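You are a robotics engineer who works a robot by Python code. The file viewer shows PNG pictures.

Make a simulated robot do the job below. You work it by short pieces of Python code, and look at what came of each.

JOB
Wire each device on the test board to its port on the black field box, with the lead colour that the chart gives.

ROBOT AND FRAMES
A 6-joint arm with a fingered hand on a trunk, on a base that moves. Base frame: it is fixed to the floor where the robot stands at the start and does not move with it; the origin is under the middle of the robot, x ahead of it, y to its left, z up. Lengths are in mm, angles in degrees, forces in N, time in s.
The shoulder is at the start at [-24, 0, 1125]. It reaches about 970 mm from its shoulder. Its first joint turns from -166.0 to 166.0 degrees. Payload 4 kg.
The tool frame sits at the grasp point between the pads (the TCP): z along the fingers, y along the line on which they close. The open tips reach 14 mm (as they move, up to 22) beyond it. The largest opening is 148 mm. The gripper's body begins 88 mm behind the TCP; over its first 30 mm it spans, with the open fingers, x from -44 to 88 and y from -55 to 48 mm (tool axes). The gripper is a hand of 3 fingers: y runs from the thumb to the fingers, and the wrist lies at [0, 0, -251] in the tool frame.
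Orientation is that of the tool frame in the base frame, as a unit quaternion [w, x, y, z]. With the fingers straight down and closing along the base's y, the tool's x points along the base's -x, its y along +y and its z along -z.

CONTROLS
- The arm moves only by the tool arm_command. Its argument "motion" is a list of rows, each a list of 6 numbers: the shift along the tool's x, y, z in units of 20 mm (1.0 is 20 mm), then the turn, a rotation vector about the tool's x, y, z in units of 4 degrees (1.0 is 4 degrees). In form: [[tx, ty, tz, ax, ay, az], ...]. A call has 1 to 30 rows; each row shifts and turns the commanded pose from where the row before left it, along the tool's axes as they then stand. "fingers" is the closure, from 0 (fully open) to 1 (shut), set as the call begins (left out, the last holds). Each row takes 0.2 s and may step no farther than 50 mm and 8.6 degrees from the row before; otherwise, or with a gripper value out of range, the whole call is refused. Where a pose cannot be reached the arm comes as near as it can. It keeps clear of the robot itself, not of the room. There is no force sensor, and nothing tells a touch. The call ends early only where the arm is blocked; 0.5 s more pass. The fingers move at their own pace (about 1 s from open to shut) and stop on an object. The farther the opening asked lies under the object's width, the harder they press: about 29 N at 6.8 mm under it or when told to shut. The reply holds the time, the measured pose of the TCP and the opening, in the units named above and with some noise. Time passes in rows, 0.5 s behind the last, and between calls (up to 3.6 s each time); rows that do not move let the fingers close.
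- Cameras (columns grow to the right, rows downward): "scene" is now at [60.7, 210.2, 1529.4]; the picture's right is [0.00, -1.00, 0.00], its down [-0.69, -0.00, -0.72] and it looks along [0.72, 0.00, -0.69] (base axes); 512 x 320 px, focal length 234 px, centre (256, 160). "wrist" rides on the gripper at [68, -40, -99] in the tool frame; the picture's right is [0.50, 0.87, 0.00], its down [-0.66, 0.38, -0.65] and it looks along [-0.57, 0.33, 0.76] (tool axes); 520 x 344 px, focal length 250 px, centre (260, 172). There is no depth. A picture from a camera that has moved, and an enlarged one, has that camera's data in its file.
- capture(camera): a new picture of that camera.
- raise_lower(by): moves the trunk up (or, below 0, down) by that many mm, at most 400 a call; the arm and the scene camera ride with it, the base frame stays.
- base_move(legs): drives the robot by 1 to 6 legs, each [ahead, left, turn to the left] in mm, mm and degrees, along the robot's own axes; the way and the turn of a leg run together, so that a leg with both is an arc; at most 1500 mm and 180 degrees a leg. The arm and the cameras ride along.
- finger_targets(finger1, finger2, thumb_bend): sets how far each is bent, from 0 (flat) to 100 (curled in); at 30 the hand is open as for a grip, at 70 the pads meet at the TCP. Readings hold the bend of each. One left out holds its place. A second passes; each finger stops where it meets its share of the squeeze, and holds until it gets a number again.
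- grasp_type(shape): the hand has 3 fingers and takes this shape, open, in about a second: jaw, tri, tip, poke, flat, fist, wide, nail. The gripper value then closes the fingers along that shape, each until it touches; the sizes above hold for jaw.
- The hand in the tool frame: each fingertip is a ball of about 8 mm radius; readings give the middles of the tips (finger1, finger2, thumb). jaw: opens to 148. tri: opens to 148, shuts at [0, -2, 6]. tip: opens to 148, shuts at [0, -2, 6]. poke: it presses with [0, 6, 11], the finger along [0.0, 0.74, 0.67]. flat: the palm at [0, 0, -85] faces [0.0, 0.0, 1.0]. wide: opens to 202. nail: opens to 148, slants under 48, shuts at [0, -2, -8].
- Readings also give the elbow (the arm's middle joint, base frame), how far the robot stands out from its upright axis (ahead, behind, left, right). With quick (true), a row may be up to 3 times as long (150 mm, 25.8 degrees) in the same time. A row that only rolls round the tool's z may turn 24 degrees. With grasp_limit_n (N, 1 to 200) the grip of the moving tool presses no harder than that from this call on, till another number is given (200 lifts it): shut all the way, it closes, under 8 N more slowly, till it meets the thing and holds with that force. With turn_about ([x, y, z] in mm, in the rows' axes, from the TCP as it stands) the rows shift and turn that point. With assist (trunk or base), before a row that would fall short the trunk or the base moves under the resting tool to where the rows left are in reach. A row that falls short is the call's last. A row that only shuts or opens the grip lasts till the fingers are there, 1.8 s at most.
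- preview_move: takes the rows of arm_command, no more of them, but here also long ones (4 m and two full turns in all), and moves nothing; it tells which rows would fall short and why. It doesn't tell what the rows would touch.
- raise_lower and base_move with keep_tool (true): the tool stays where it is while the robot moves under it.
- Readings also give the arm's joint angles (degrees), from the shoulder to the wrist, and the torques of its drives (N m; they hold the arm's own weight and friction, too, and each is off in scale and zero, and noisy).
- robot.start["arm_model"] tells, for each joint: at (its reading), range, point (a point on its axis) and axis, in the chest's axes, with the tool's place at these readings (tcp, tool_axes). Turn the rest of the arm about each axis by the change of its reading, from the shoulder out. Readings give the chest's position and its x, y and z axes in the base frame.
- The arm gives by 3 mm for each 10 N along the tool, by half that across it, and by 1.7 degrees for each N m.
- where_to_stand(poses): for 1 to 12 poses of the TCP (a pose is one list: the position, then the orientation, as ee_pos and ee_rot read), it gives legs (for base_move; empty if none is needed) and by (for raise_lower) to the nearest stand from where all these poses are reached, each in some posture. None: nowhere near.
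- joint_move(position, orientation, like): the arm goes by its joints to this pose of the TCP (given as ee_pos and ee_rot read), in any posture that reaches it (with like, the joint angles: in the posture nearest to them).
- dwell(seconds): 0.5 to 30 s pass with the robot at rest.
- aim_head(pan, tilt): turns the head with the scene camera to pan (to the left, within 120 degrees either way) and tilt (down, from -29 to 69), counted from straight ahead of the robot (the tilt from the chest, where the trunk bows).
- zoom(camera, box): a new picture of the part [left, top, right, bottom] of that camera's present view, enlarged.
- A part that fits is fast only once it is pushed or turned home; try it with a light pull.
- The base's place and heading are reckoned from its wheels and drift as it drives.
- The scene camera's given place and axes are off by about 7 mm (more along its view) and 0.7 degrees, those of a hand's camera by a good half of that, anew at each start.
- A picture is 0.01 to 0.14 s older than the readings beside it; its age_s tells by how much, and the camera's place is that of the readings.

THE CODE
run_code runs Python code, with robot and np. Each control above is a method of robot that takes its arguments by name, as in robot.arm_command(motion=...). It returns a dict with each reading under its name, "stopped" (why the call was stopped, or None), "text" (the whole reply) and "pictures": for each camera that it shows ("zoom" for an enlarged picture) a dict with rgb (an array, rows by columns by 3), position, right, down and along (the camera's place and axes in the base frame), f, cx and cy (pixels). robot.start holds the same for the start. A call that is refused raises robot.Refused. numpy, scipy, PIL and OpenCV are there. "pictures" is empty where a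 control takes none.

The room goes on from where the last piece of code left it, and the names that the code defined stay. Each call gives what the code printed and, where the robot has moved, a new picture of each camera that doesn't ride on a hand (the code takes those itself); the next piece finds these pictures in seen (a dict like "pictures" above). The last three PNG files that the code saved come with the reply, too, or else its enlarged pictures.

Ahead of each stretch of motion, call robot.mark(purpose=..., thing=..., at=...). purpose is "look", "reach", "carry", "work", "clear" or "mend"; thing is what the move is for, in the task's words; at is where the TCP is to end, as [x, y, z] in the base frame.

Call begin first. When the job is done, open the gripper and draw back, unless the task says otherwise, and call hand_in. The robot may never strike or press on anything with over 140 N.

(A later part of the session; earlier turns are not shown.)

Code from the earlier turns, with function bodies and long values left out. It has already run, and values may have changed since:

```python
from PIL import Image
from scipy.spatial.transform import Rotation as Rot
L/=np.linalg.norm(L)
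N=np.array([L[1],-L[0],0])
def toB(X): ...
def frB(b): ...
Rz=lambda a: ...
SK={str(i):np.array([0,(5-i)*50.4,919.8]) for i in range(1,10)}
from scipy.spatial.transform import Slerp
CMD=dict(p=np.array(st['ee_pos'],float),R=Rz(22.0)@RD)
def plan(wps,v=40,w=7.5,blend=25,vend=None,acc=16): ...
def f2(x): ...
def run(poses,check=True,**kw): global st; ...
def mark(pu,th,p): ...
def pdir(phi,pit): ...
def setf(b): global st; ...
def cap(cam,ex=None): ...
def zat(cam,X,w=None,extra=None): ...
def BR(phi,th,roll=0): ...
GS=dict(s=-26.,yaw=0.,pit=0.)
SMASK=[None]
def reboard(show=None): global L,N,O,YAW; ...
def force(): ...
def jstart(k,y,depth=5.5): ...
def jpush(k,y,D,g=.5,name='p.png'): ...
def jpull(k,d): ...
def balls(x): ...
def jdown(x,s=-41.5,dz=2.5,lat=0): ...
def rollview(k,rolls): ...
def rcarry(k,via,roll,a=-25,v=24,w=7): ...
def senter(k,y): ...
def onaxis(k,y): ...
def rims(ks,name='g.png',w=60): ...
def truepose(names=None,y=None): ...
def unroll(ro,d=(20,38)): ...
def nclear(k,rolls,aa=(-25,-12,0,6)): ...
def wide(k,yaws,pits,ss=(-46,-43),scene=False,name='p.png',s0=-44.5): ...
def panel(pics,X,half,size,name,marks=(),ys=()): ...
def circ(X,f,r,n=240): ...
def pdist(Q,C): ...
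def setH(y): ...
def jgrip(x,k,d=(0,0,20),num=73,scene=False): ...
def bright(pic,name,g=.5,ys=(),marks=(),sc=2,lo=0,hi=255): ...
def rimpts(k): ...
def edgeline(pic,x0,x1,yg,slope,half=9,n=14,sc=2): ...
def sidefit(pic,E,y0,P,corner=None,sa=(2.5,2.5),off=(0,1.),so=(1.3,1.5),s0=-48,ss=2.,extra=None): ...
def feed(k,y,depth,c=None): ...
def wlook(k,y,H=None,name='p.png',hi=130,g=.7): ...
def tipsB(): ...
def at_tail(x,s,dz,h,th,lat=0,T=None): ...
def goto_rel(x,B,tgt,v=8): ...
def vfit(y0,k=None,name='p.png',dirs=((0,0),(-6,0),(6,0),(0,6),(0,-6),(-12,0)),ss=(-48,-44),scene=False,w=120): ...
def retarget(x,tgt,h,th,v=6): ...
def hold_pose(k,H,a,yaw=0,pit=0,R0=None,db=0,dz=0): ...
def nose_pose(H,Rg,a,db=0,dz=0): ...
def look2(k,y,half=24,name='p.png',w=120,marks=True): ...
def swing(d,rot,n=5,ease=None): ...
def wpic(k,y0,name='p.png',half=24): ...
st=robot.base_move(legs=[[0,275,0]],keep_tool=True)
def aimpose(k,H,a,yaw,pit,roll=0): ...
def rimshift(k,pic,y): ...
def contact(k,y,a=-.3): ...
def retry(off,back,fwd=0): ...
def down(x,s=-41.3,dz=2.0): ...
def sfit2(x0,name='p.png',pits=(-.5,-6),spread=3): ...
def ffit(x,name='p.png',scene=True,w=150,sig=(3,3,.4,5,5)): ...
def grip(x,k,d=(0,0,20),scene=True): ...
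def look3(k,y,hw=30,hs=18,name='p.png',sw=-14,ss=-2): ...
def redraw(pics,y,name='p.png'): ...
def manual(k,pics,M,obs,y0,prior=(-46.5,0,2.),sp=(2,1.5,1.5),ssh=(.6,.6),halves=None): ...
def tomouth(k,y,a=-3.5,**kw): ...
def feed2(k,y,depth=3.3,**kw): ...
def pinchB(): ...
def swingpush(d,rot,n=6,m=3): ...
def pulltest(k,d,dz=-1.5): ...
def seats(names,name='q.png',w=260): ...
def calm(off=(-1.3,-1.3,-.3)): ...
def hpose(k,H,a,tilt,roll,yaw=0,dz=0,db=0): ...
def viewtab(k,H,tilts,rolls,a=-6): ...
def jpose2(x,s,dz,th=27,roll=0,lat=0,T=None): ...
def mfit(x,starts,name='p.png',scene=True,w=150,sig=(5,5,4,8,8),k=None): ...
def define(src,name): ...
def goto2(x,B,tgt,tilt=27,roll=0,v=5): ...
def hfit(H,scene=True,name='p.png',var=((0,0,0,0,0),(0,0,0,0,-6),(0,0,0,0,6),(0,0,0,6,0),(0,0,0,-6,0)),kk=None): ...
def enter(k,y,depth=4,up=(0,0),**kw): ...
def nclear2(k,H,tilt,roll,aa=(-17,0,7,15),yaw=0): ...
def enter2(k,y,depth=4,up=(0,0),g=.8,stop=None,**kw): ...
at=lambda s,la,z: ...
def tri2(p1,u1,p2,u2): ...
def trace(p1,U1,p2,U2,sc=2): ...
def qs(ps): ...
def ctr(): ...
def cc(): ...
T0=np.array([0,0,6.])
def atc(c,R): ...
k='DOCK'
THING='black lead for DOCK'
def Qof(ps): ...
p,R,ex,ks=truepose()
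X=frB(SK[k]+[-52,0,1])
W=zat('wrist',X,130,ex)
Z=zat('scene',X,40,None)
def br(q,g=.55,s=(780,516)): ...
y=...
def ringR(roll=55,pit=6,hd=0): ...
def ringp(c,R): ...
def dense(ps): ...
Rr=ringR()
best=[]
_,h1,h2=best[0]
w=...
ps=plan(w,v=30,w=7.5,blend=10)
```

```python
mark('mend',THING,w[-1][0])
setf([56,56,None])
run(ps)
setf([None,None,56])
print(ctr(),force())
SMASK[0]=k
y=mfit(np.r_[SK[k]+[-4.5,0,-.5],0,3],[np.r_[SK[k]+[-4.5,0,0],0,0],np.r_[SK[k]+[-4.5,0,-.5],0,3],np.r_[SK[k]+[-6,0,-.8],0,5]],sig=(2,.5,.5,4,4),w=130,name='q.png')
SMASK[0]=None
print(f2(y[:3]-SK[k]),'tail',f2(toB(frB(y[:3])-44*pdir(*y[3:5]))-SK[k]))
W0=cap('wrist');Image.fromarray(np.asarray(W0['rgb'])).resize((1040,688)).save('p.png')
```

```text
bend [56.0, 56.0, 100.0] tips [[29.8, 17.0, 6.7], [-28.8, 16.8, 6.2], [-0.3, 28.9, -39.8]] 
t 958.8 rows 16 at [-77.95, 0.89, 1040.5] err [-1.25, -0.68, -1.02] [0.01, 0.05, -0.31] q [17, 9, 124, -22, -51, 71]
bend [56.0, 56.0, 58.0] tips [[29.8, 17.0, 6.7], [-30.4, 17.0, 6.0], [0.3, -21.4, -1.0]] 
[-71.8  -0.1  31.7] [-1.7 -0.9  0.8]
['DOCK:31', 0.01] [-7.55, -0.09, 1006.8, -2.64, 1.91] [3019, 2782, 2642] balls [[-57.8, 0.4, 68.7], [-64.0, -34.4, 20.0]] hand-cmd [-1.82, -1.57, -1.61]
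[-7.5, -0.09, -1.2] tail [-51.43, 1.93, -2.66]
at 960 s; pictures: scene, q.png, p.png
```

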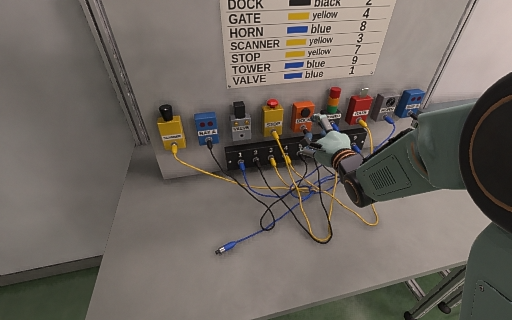

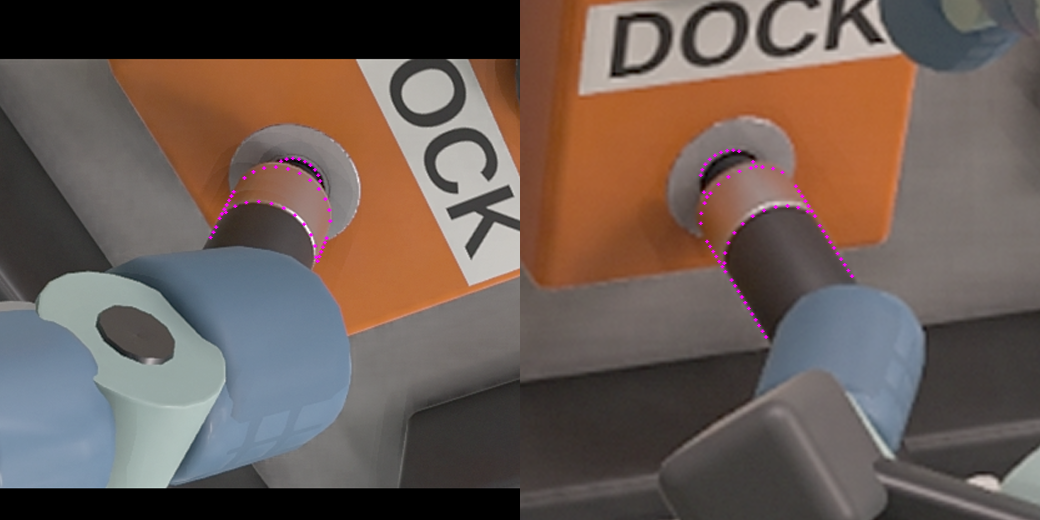

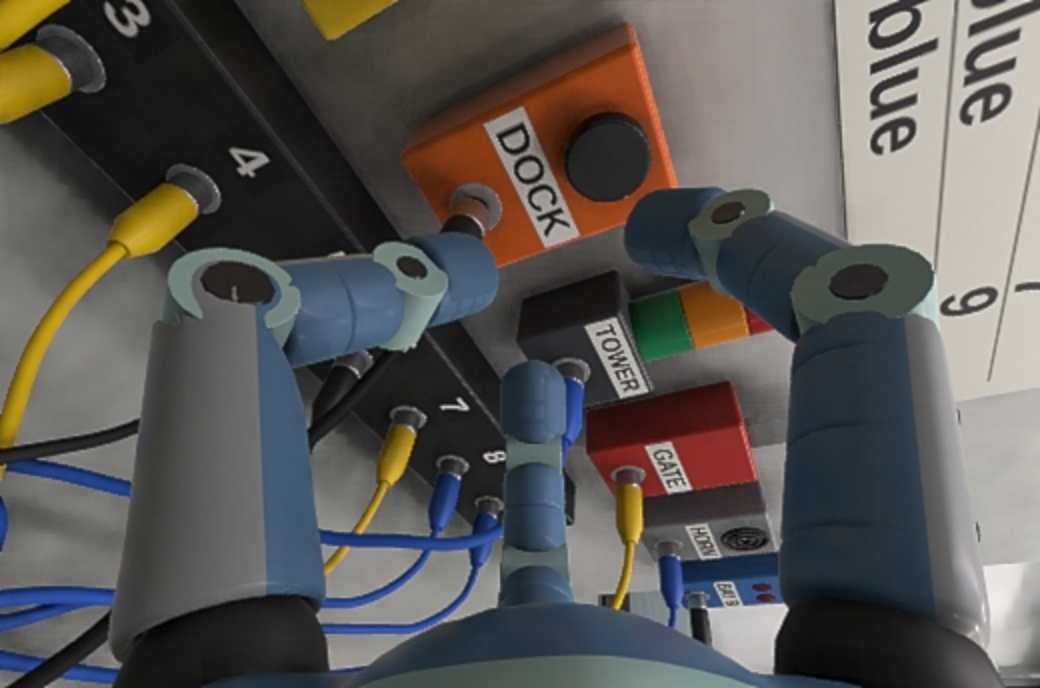

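```python
setf([None,None,52])
c0=ctr();print(c0)
def atc(c,R=None):
    R=CMD['R'] if R is None else R
    return (CMD['p']+CMD['R']@T0+(frB(SK[k]+np.array(c,float))-frB(SK[k]+c0))-R@T0,R)
w=[atc((-62,2,12)),atc((-58.5,2,-3))]
mark('work',THING,w[-1][0])
run(plan(w,v=14,blend=5));print(ctr(),force())
GS['tq']=np.array(st['joint torques'])
SMASK[0]=k
y=mfit(y,[y,np.r_[SK[k]+[-4.5,0,-.5],0,3],np.r_[SK[k]+[-8,0,-1.2],0,5]],sig=(2,.5,.5,4,4),w=130,name='q.png')
SMASK[0]=None
print(f2(y[:3]-SK[k]),'tail',f2(toB(frB(y[:3])-44*pdir(*y[3:5]))-SK[k]))
W0=cap('wrist');Image.fromarray(np.asarray(W0['rgb'])).resize((1040,688)).save('p.png')
```

```text
bend [56.0, 56.0, 52.0] tips [[29.8, 17.0, 6.7], [-30.4, 17.0, 6.0], [-0.2, -40.6, 5.5]] 
[-71.8  -0.1  31.7]
t 962.2 rows 4 at [-63.71, 2.29, 1003.3] err [-0.32, -2.12, -2.1] [-0.18, -0.05, -0.34] q [16, 15, 122, -19, -55, 68]
[-57.9   1.3  -3.3] [-5.6 -0.8  1.7]
['4:22', 0.0] [-4.32, -0.69, 1006.1, 0.21, 5.94] [4616, 4574, 4573] balls [[-45.2, 5.4, 36.9], [-56.3, -29.2, -11.1]] hand-cmd [-0.62, -2.26, -2.41]
[-4.27, -0.7, -1.89] tail [-48.04, -0.85, -6.44]
at 962 s; pictures: scene, q.png, p.png
```

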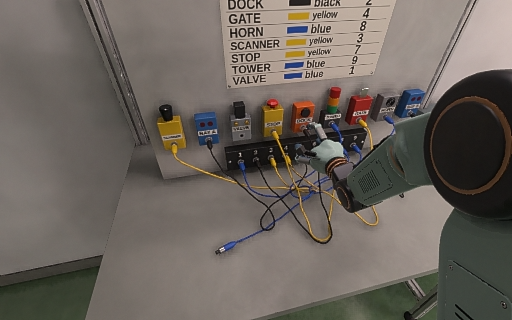

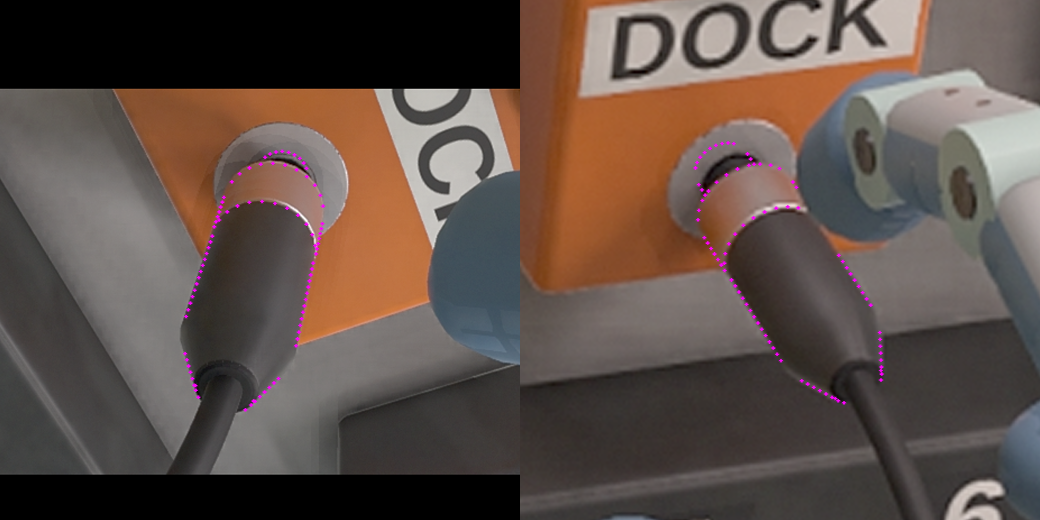

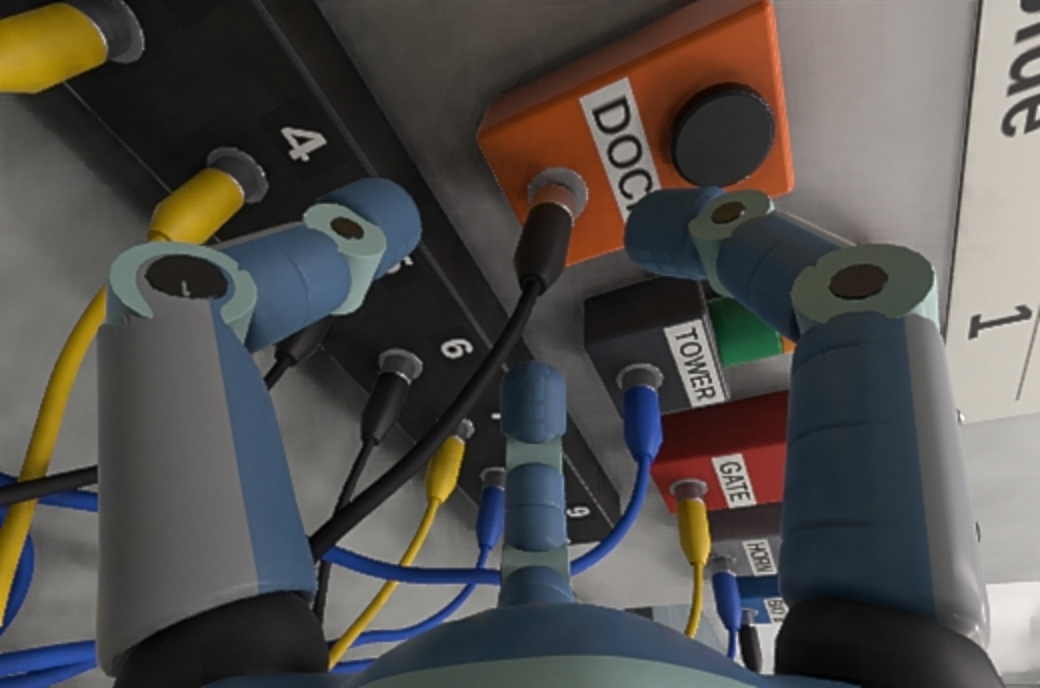

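```python
c0=ctr()
run(plan([atc((-53,1,-4.2))],v=6))
GS['tq']=np.array(st['joint torques'])
setf([69,69,68.8]);print(cc(),force())
_=look3(k,np.r_[SK[k]+[-.3,0,0],0,0],hw=40,hs=30,sw=-24,ss=-16)
```

```text
t 962.7 rows 1 at [-56.86, 0.84, 1004.5] err [0.63, -2.36, -1.54] [-0.11, 0.07, -0.34] q [16, 15, 122, -19, -54, 68]
bend [69.0, 68.0, 68.0] tips [[8.4, 4.3, 5.8], [-9.7, 4.6, 5.5], [1.0, -11.7, 6.8]] 
(array([-53.7,   1.7,  -5.5]), 10.7) [-0.   0.1  0.1]
['4:25', 'TOWER:25', 0.02] ring [-0.3, 0.0, 0.0] [0. 0.] nose [10.7, -0.0, 0.0]
at 964 s; pictures: scene, p.png
```

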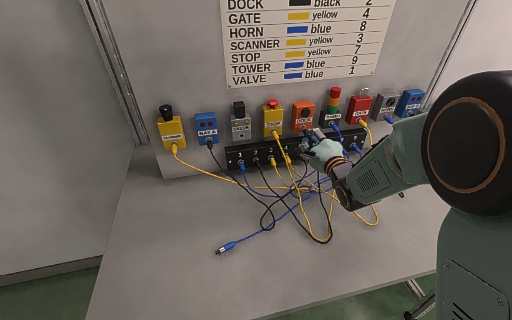

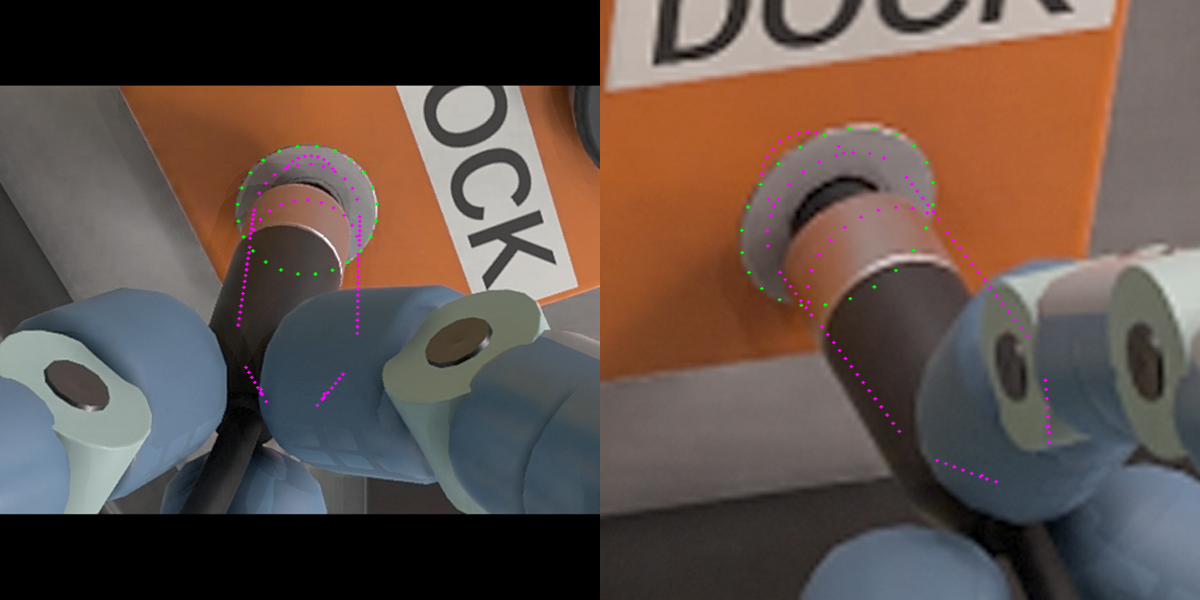

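```python
p0=CMD['p'].copy();R0=CMD['R']
mark('work',THING,p0+22*N)
run([(p0+a*N-1.7*u*L+[0,0,5.3*u],R0) for a,u in ((2,.15),(4.5,.5),(7,.85),(9.5,1))])
print(cc(),force(),st['bend'],st['fingertips'])
_=look3(k,np.r_[SK[k]+[-.3,0,0],0,0],hw=40,hs=30,sw=-24,ss=-16)
```

```text
t 965.1 rows 4 at [-51.31, 0.45, 1009.1] err [-3.0, -1.4, -1.51] [-0.03, 0.24, -0.33] q [16, 16, 120, -19, -53, 69]
(array([-47.3,   0.6,  -1.2]), 11.4) [ 7.4 -0.5  0.4] [70.0, 70.0, 69.0] [[6.9, 4.9, 3.5], [-8.1, 7.6, 4.5], [0.2, -13.2, 7.8]]
['3:17', '4:21', 'DOCK:22', 'TOWER:22', 0.05] ring [-0.3, 0.0, 0.0] [0. 0.] nose [10.7, -0.0, 0.0]
at 965 s; pictures: scene, p.png
```

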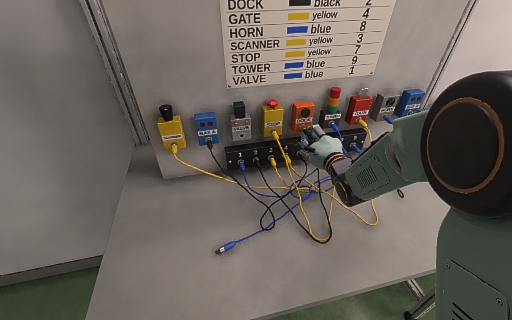

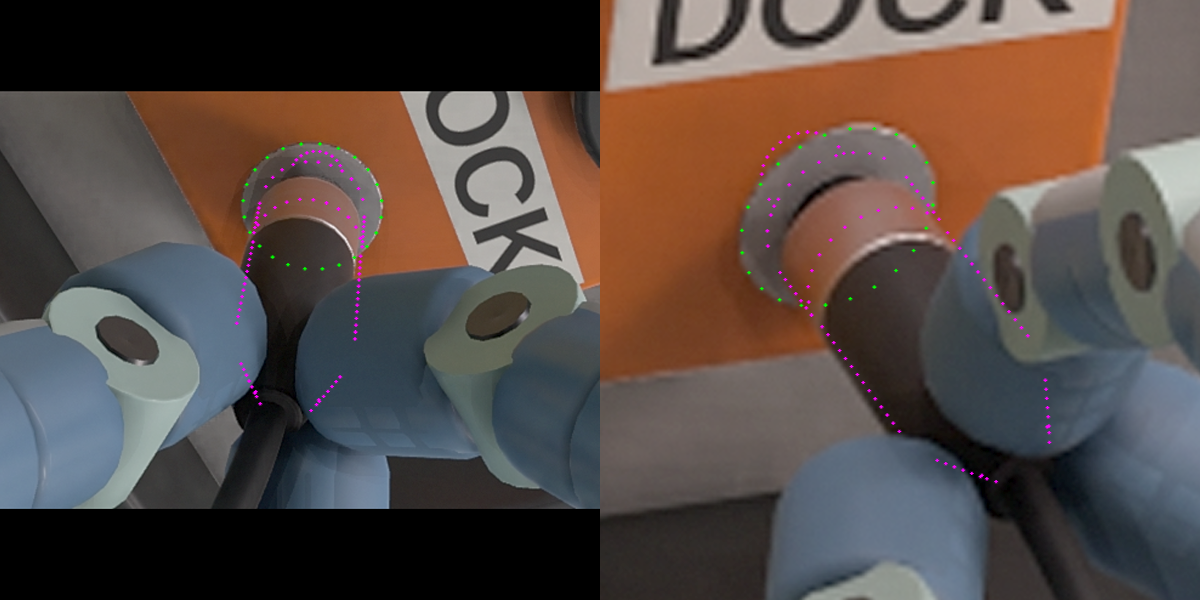

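```python
p0=CMD['p'].copy()
run([(p0-3.5*N+[0,0,-1],R0),(p0-7*N+[0,0,-2],R0)])
print(cc(),force(),st['bend'],st['fingertips'])
setf([67.8,70,70]);print(cc(),force())
_=look3(k,np.r_[SK[k]+[-.3,0,0],0,0],hw=40,hs=30,sw=-24,ss=-16)
```

```text
t 966.0 rows 2 at [-56.25, 0.49, 1008.6] err [-0.53, -1.43, -0.28] [-0.01, 0.09, -0.31] q [16, 15, 121, -19, -53, 68]
(array([-50.7,   1.1,  -2.5]), 10.8) [0.8 0.2 0.3] [69.0, 68.0, 67.0] [[7.9, 2.4, 7.1], [-9.1, 4.1, 7.1], [-1.0, -14.0, 5.3]]
bend [67.0, 68.0, 70.0] tips [[11.5, 4.1, 7.1], [-8.8, 7.3, 7.6], [0.5, -5.7, 7.1]] 
(array([-50.4,  -3.8,   3.5]), 10.3) [ 6.3 -0.1  0.1]
['4:24', '5:19', 'DOCK:23', 'TOWER:24', 0.03] ring [-0.3, 0.0, 0.0] [0. 0.] nose [10.7, -0.0, 0.0]
at 967 s; pictures: scene, p.png
```

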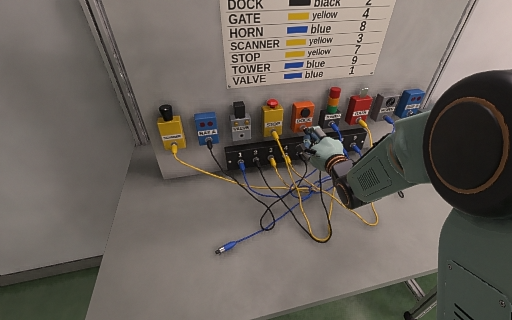

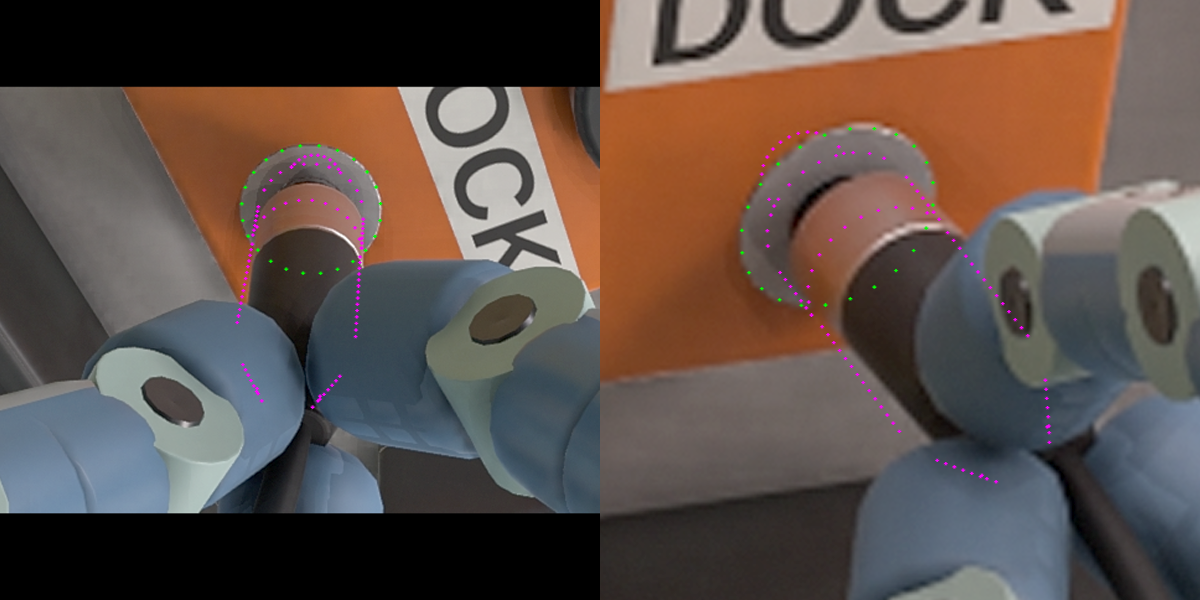

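```python
setf([69.3,69.3,68.8]);print(cc(),force())
_=look3(k,np.r_[SK[k]+[-.3,0,0],0,0],hw=40,hs=30,sw=-24,ss=-16)
```

```text
bend [69.0, 66.0, 70.0] tips [[9.0, 3.5, 6.5], [-8.9, 11.2, 8.5], [0.5, -5.7, 7.1]] 
(array([-49.6,  -4.5,   1.4]), 10.3) [ 2.6 -1.   0.4]
['4:23', 'DOCK:24', 'TOWER:24', 0.05] ring [-0.3, 0.0, 0.0] [0. 0.] nose [10.7, -0.0, 0.0]
at 968 s; pictures: scene, p.png
```

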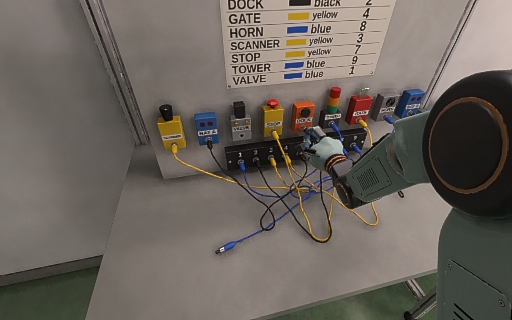

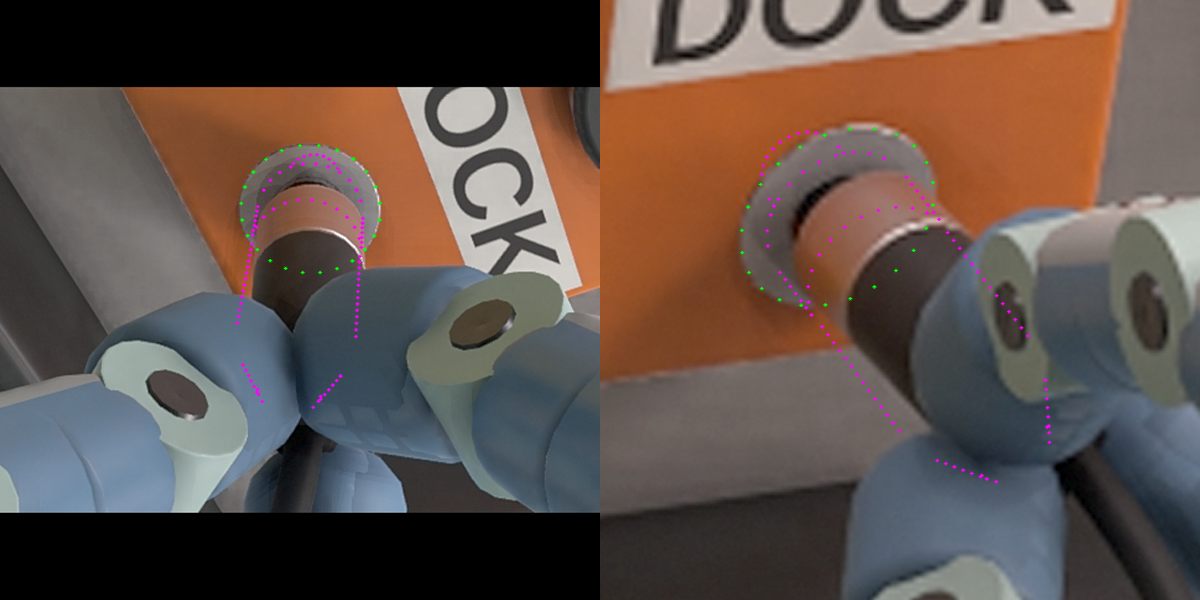

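```python
setf([62,62,62]);print(ctr(),force())
SMASK[0]=k
y=mfit(y,[y,np.r_[SK[k]+[-4.5,0,-.5],0,3],np.r_[SK[k]+[-5,0,0],3,0],np.r_[SK[k]+[-6,0,-1],0,5]],sig=(2,.3,.3,4,4),w=130,name='q.png')
SMASK[0]=None
print(f2(y[:3]-SK[k]),'tail',f2(toB(frB(y[:3])-44*pdir(*y[3:5]))-SK[k]))
```

```text
bend [62.0, 62.0, 62.0] tips [[20.2, 11.8, 5.8], [-19.0, 12.7, 6.4], [-0.2, -23.9, 6.2]] 
[-50.2  -0.5   0. ] [ 0.3 -0.1  0.2]
['4:25', 'TOWER:24', 0.01] [-4.82, -0.72, 1007.48, 3.52, 1.86] [4542, 4531, 4522, 4307] balls [[-42.1, 4.7, 25.1], [-47.4, -18.3, -6.2]] hand-cmd [-0.92, -2.14, -1.05]
[-4.77, -0.73, -0.52] tail [-48.66, -3.43, -1.95]
at 970 s; pictures: scene, q.png
```

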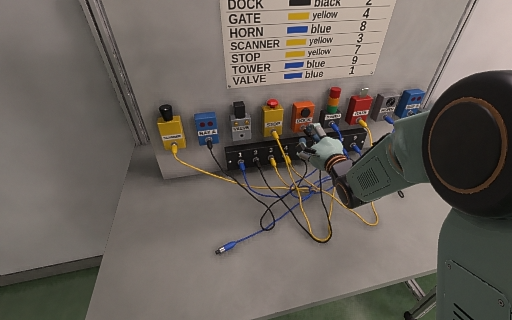

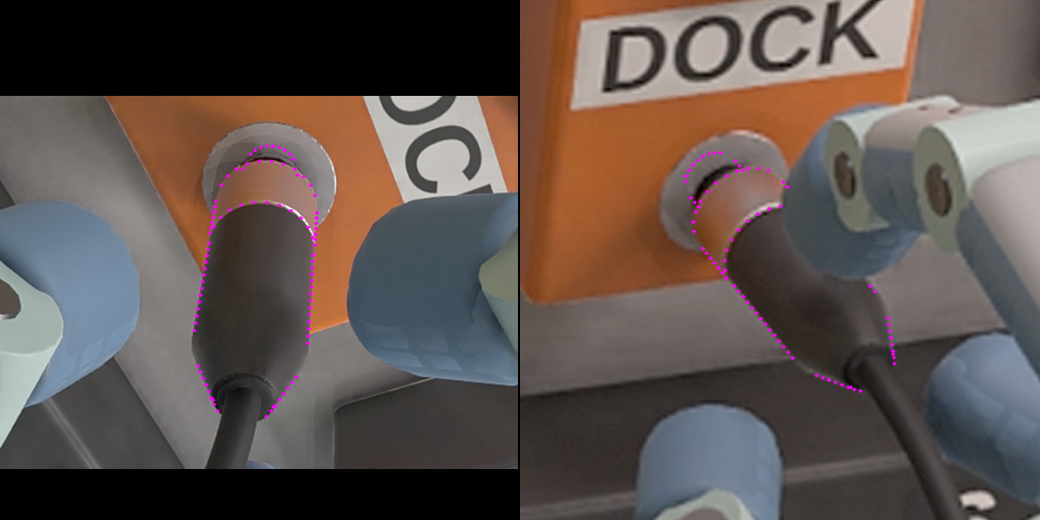

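```python
c0=ctr()
run(plan([atc((-47.5,-4.2,-1.7))],v=5));print(ctr())
GS['tq']=np.array(st['joint torques'])
setf([69,69,68.6]);print(cc(),force())
_=look3(k,np.r_[SK[k]+[-.3,0,0],0,0],hw=40,hs=30,sw=-24,ss=-16)
```

```text
t 970.3 rows 2 at [-52.98, -3.19, 1005.4] err [0.05, -1.55, -1.53] [-0.03, 0.09, -0.33] q [16, 16, 120, -20, -54, 69]
[-47.9  -4.2  -2.7]
bend [70.0, 69.0, 68.0] tips [[6.6, 4.0, 5.9], [-8.9, 6.5, 6.2], [0.1, -12.5, 5.9]] 
(array([-48.8,  -3.7,  -4.8]), 10.8) [ 2.7 -0.7 -2.4]
['4:23', 'TOWER:23', 0.01] ring [-0.3, 0.0, 0.0] [0. 0.] nose [10.7, -0.0, 0.0]
at 972 s; pictures: scene, p.png
```

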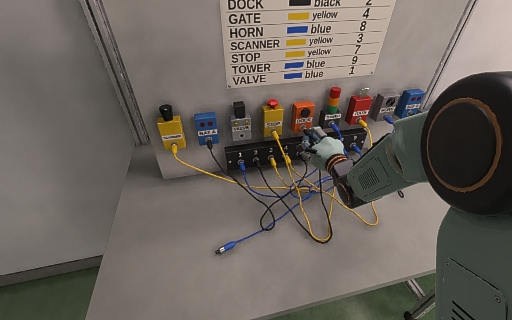

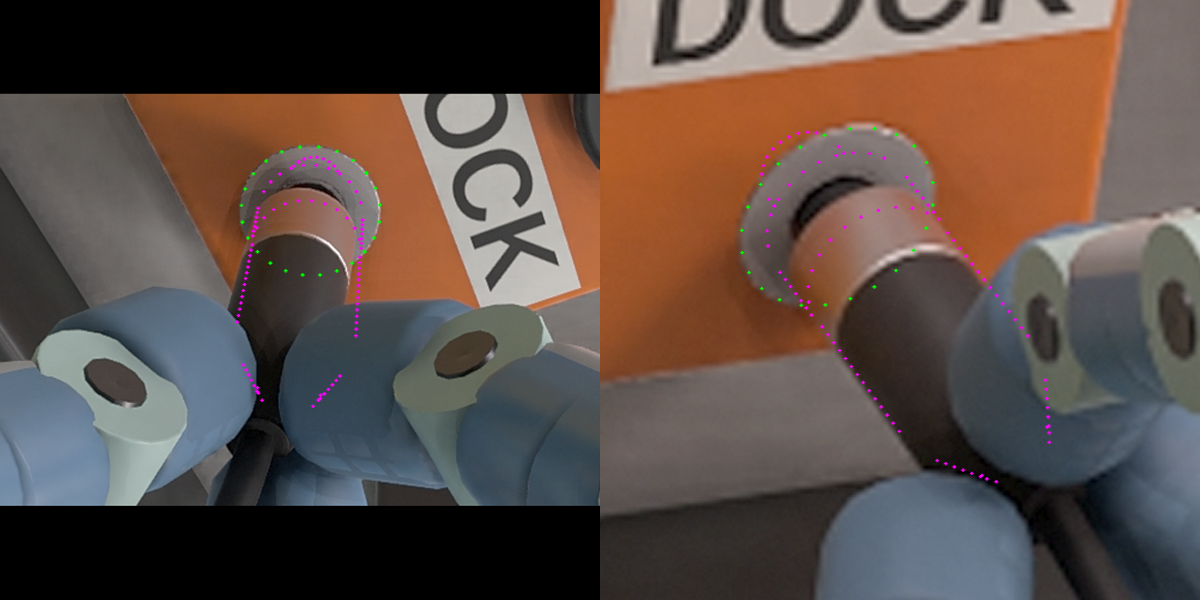

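```python
setf([67.3,69.6,None]);print(cc(),force())
_=look3(k,np.r_[SK[k]+[-.3,0,0],0,0],hw=40,hs=30,sw=-24,ss=-16)
```

```text
bend [67.0, 67.0, 70.0] tips [[12.3, 6.9, 5.7], [-10.8, 2.9, 8.6], [0.1, -10.3, 7.5]] 
(array([-47.4,  -4.6,  -0.8]), 12.1) [ 2.8 -1.   0.9]
['4:24', 'DOCK:24', 'TOWER:24', 0.07] ring [-0.3, 0.0, 0.0] [0. 0.] nose [10.7, -0.0, 0.0]
at 973 s; pictures: scene, p.png
```

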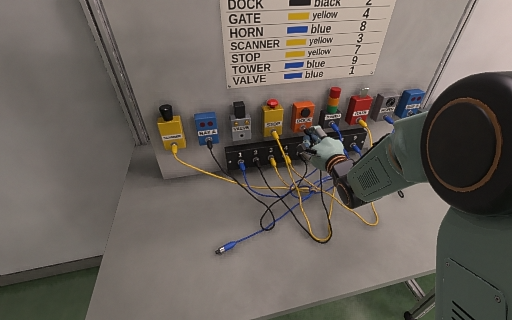

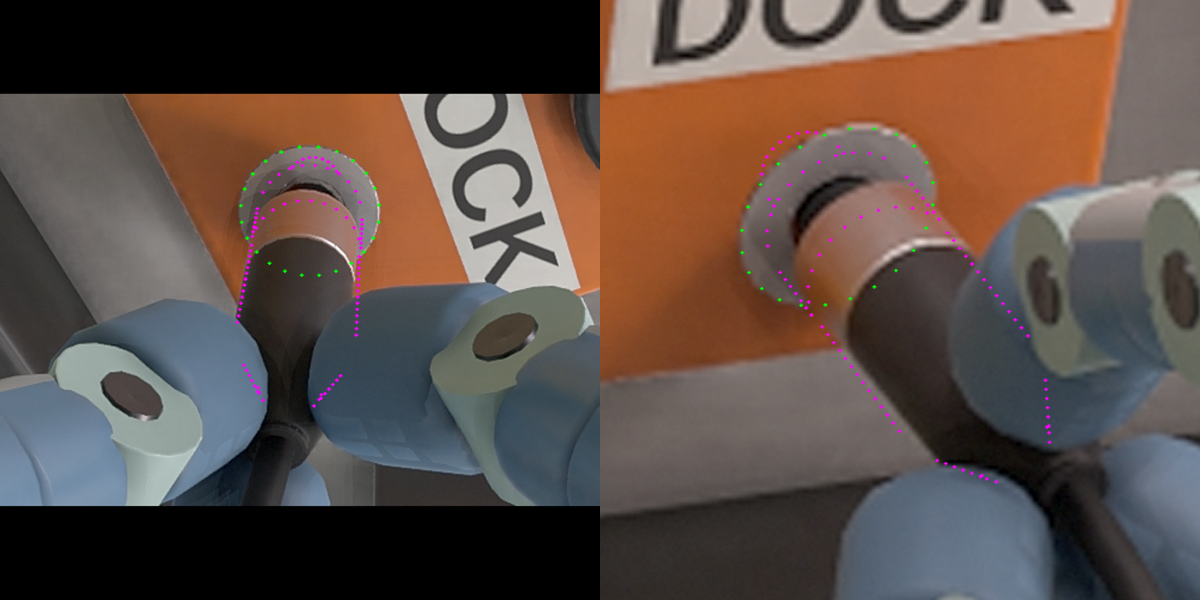

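```python
p0=CMD['p'].copy()
run([(p0+a*N+4.6*u*L+[0,0,1.0*u],R0) for a,u in ((.3,.4),(1,.8),(3,1))])
print(cc(),force(),st['bend'],st['fingertips'])
_=look3(k,np.r_[SK[k]+[-.3,0,0],0,0],hw=40,hs=30,sw=-24,ss=-16)
```

```text
t 973.6 rows 3 at [-49.41, 1.41, 1006.5] err [0.02, -1.74, -1.22] [-0.07, 0.05, -0.42] q [16, 16, 120, -19, -53, 68]
(array([-47.4,   1.3,  -3.1]), 12.6) [ 2.6  0.  -1.1] [69.0, 70.0, 65.0] [[8.9, 5.0, 4.3], [-5.5, 9.7, 3.3], [0.4, -14.6, 5.2]]
['3:17', '4:25', 'TOWER:24', 0.04] ring [-0.3, 0.0, 0.0] [0. 0.] nose [10.7, -0.0, 0.0]
at 974 s; pictures: scene, p.png
```

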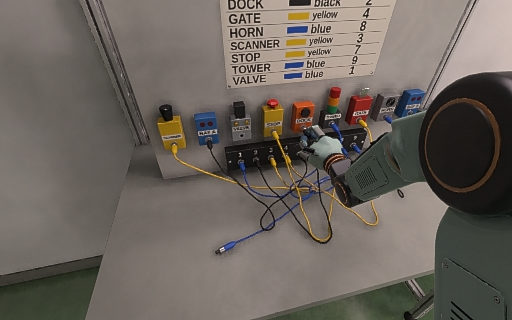

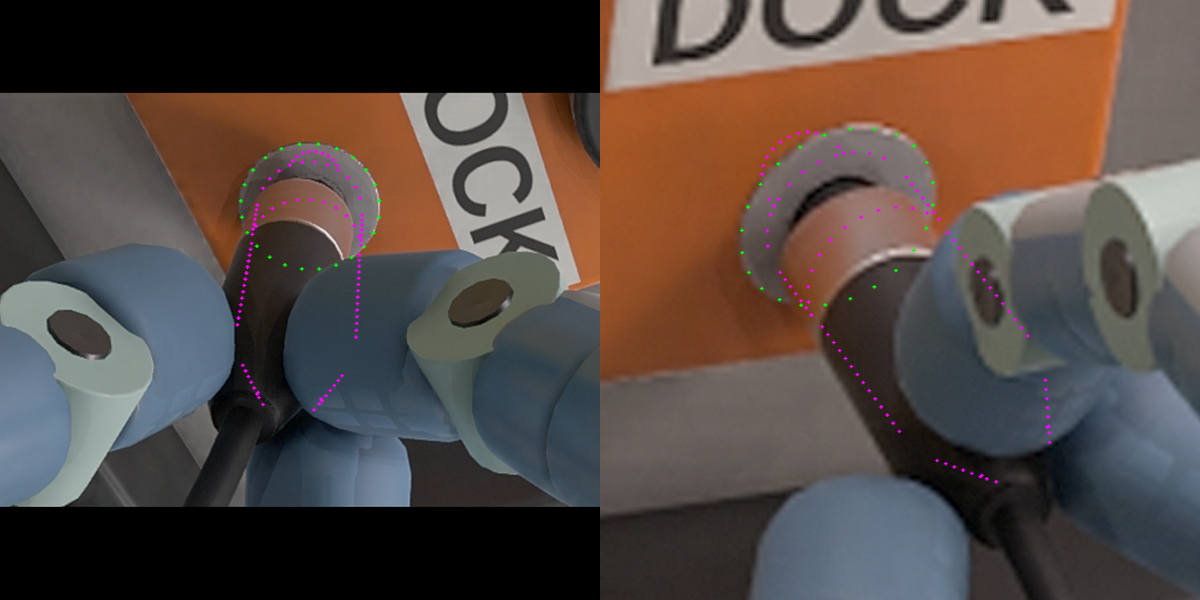

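```python
setf([62,62,62]);print(ctr(),force())
SMASK[0]=k
y=mfit(y,[y,np.r_[SK[k]+[-4.5,0,-.5],0,3],np.r_[SK[k]+[-5,0,-.7],-2,5],np.r_[SK[k]+[-6,0,-1],0,5]],sig=(2,.3,.3,4,4),w=130,name='q.png')
SMASK[0]=None
print(f2(y[:3]-SK[k]),'s36',f2(toB(frB(y[:3])-36*pdir(*y[3:5]))-SK[k]))
```

```text
bend [62.0, 62.0, 61.0] tips [[20.4, 11.5, 6.3], [-21.2, 11.0, 6.0], [0.2, -22.2, 6.4]] 
[-45.2   0.2  -1.3] [ 0.7 -0.2  0. ]
['3:17', '4:25', 'DOCK:23', 'TOWER:24', 0.03] [-4.79, -0.01, 1006.85, -0.62, 6.03] [4562, 4552, 4551, 4199] balls [[-35.1, 2.1, 26.8], [-42.5, -21.4, -6.7]] hand-cmd [-1.59, -2.29, -1.62]
[-4.74, -0.02, -1.14] s36 [-40.54, 0.37, -4.92]
at 975 s; pictures: scene, q.png
```

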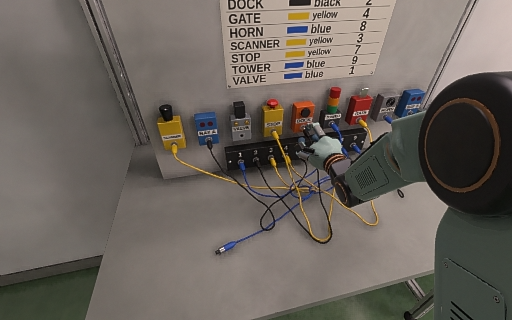

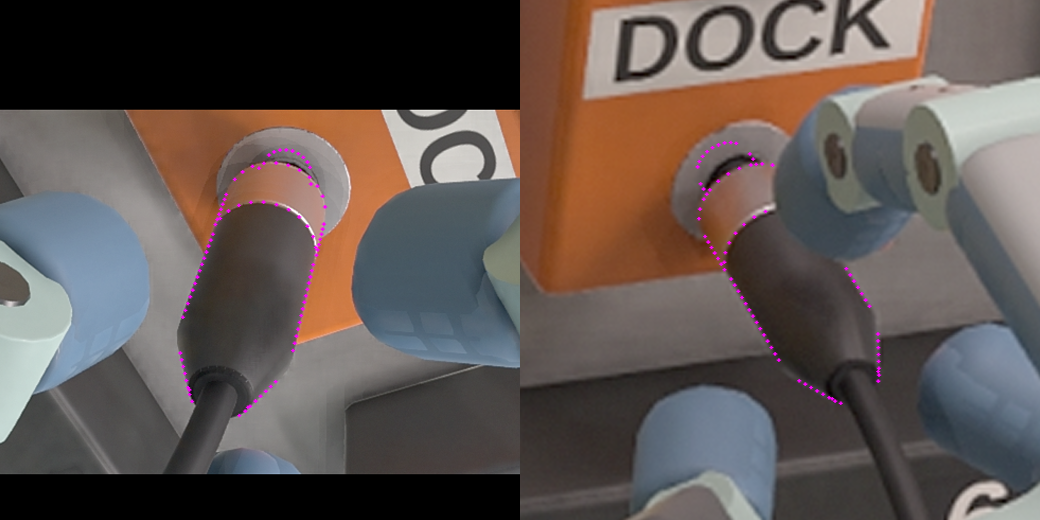

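```python
c0=ctr();R0=ringR(55,0)
run(plan([atc((-41.5,-.4,-4.7),R0)],v=5,w=3));c=ctr();print(c)
GS['tq']=np.array(st['joint torques'])
setf([66.3,66.3,66.3]);print(cc(),force())
SMASK[0]=k
y=mfit(y,[y],sig=(1,.3,.3,4,4),w=130,name='q.png')
SMASK[0]=None
print(f2(y[:3]-SK[k]),'s37',f2(toB(frB(y[:3])-37*pdir(*y[3:5]))-SK[k]))
```

```text
t 975.6 rows 3 at [-46.77, 1.0, 1002.5] err [-0.84, -1.51, -1.29] [0.03, 0.15, -0.29] q [16, 20, 120, -17, -63, 66]
[-42.7  -0.3  -4.7]
bend [66.0, 66.0, 66.0] tips [[12.7, 8.1, 6.1], [-12.8, 8.5, 6.1], [-0.2, -16.2, 6.2]] 
(array([-42.6,  -0. ,  -5.1]), 15.6) [-0.1  0.1 -0.4]
['3:17', '4:25', '6:25', 'TOWER:25', 0.01] [-4.89, -0.11, 1006.83, -0.8, 5.6] [3288] balls [[-36.4, -0.2, 15.3], [-38.3, -15.2, -5.3]] hand-cmd [-2.79, -2.35, -1.5]
[-4.84, -0.12, -1.17] s37 [-41.66, 0.39, -4.78]
at 976 s; pictures: scene, q.png
```

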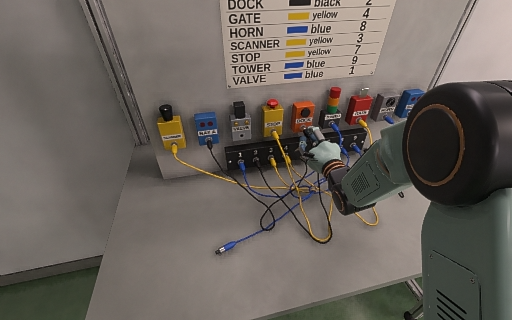

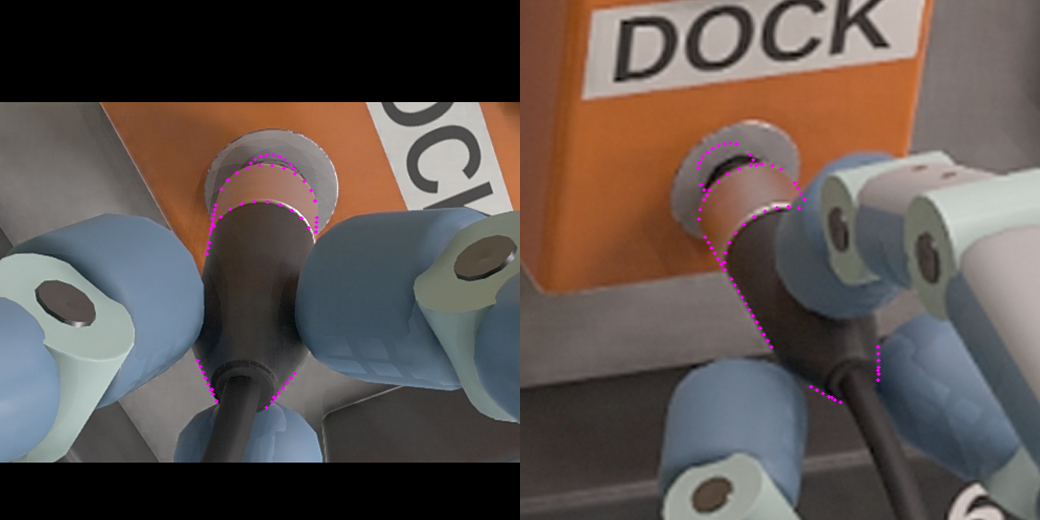

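```python
setf([100,100,69.2]);print(cc(),force())
_=look3(k,np.r_[SK[k]+[-.3,0,0],0,0],hw=40,hs=30,sw=-24,ss=-16)
```

```text
bend [69.0, 71.0, 69.0] tips [[8.3, 8.5, 3.9], [-7.3, 7.4, 2.2], [-0.6, -9.7, 6.5]] 
(array([-46.1,  -0.2,  -3.7]), 10.6) [ 6.1 -0.6  0.9]
['3:17', '4:23', '6:18', 'DOCK:23', 'TOWER:25', 0.05] ring [-0.3, 0.0, 0.0] [0. 0.] nose [10.7, -0.0, 0.0]
at 978 s; pictures: scene, p.png
```

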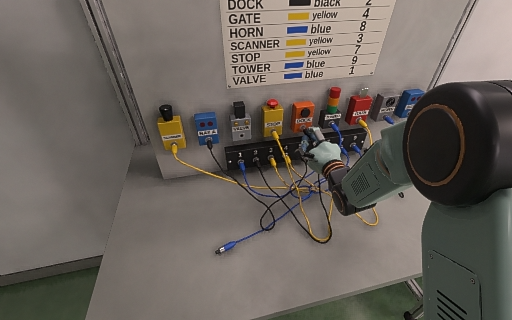

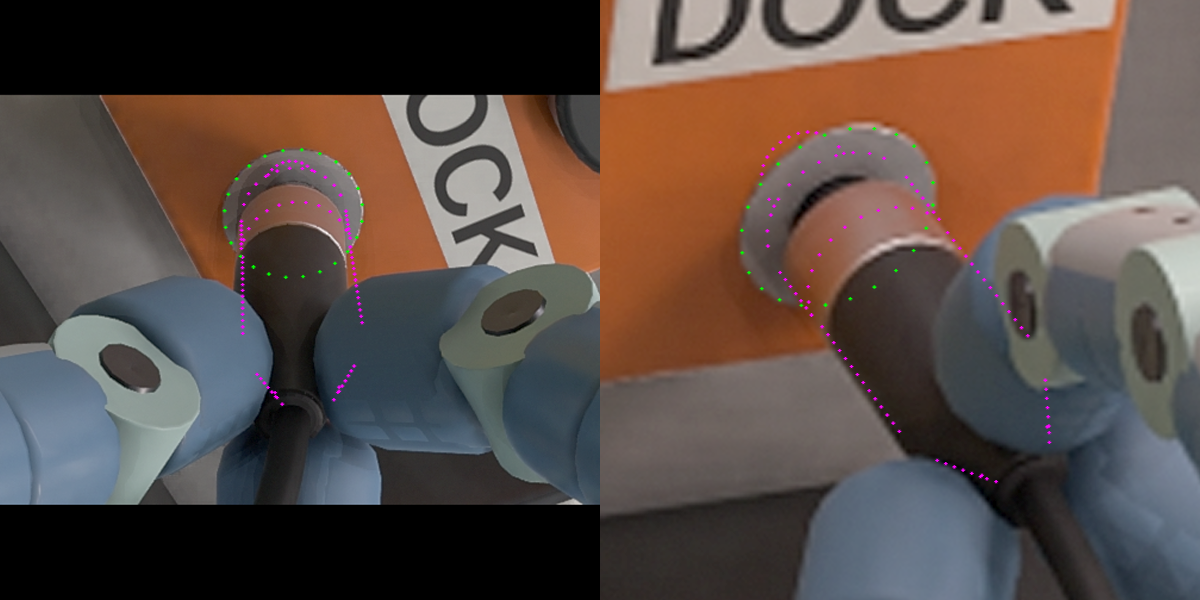

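```python
p0=CMD['p'].copy()
mark('work',THING,p0+10*N)
run([(p0+a*N+.3*u*L+[0,0,3.0*u],R0) for a,u in ((.3,.5),(1.5,1),(4,1))])
print(cc(),force(),st['bend'],st['fingertips'])
_=look3(k,np.r_[SK[k]+[-.3,0,0],0,0],hw=40,hs=30,sw=-24,ss=-16)
```

```text
t 978.7 rows 3 at [-48.06, 0.22, 1005.7] err [-5.8, -2.22, -1.11] [0.03, 0.23, -0.4] q [15, 20, 120, -16, -62, 66]
(array([-45.9,  -1.2,   2.9]), 10.5) [12.2  1.   0.4] [67.0, 71.0, 68.0] [[11.1, 10.5, 5.5], [-5.6, 9.0, 1.6], [-0.1, -6.6, 2.5]]
['3:19', '4:24', 'TOWER:25', 0.03] ring [-0.3, 0.0, 0.0] [0. 0.] nose [10.7, -0.0, 0.0]
at 979 s; pictures: scene, p.png
```

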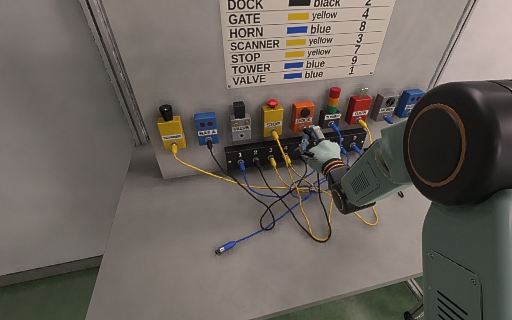

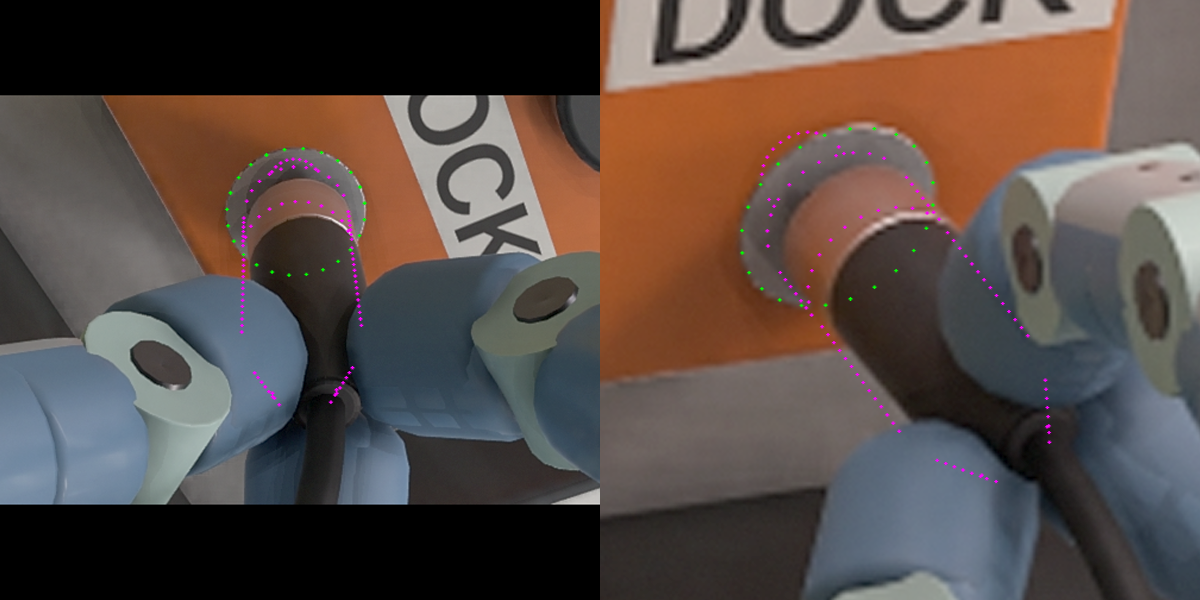

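```python
p0=CMD['p'].copy()
run([(p0+a*N+1.0*u*L+[0,0,-1.7*u],R0) for a,u in ((.5,.6),(2.2,1))])
print(cc(),force(),st['bend'],st['fingertips'])
_=look3(k,np.r_[SK[k]+[-.3,0,0],0,0],hw=40,hs=30,sw=-24,ss=-16)
```

```text
t 979.5 rows 2 at [-44.03, 0.33, 1005.5] err [-4.13, -3.22, -0.16] [-0.04, -0.03, -0.42] q [15, 20, 119, -16, -62, 66]
(array([-42.2,  -0.5,   1.3]), 10.5) [10.6  1.2 -0.6] [67.0, 71.0, 68.0] [[11.1, 10.5, 5.5], [-5.6, 9.0, 1.6], [-0.1, -6.6, 2.5]]
['4:24', 'TOWER:25', 0.02] ring [-0.3, 0.0, 0.0] [0. 0.] nose [10.7, -0.0, 0.0]
at 980 s; pictures: scene, p.png
```

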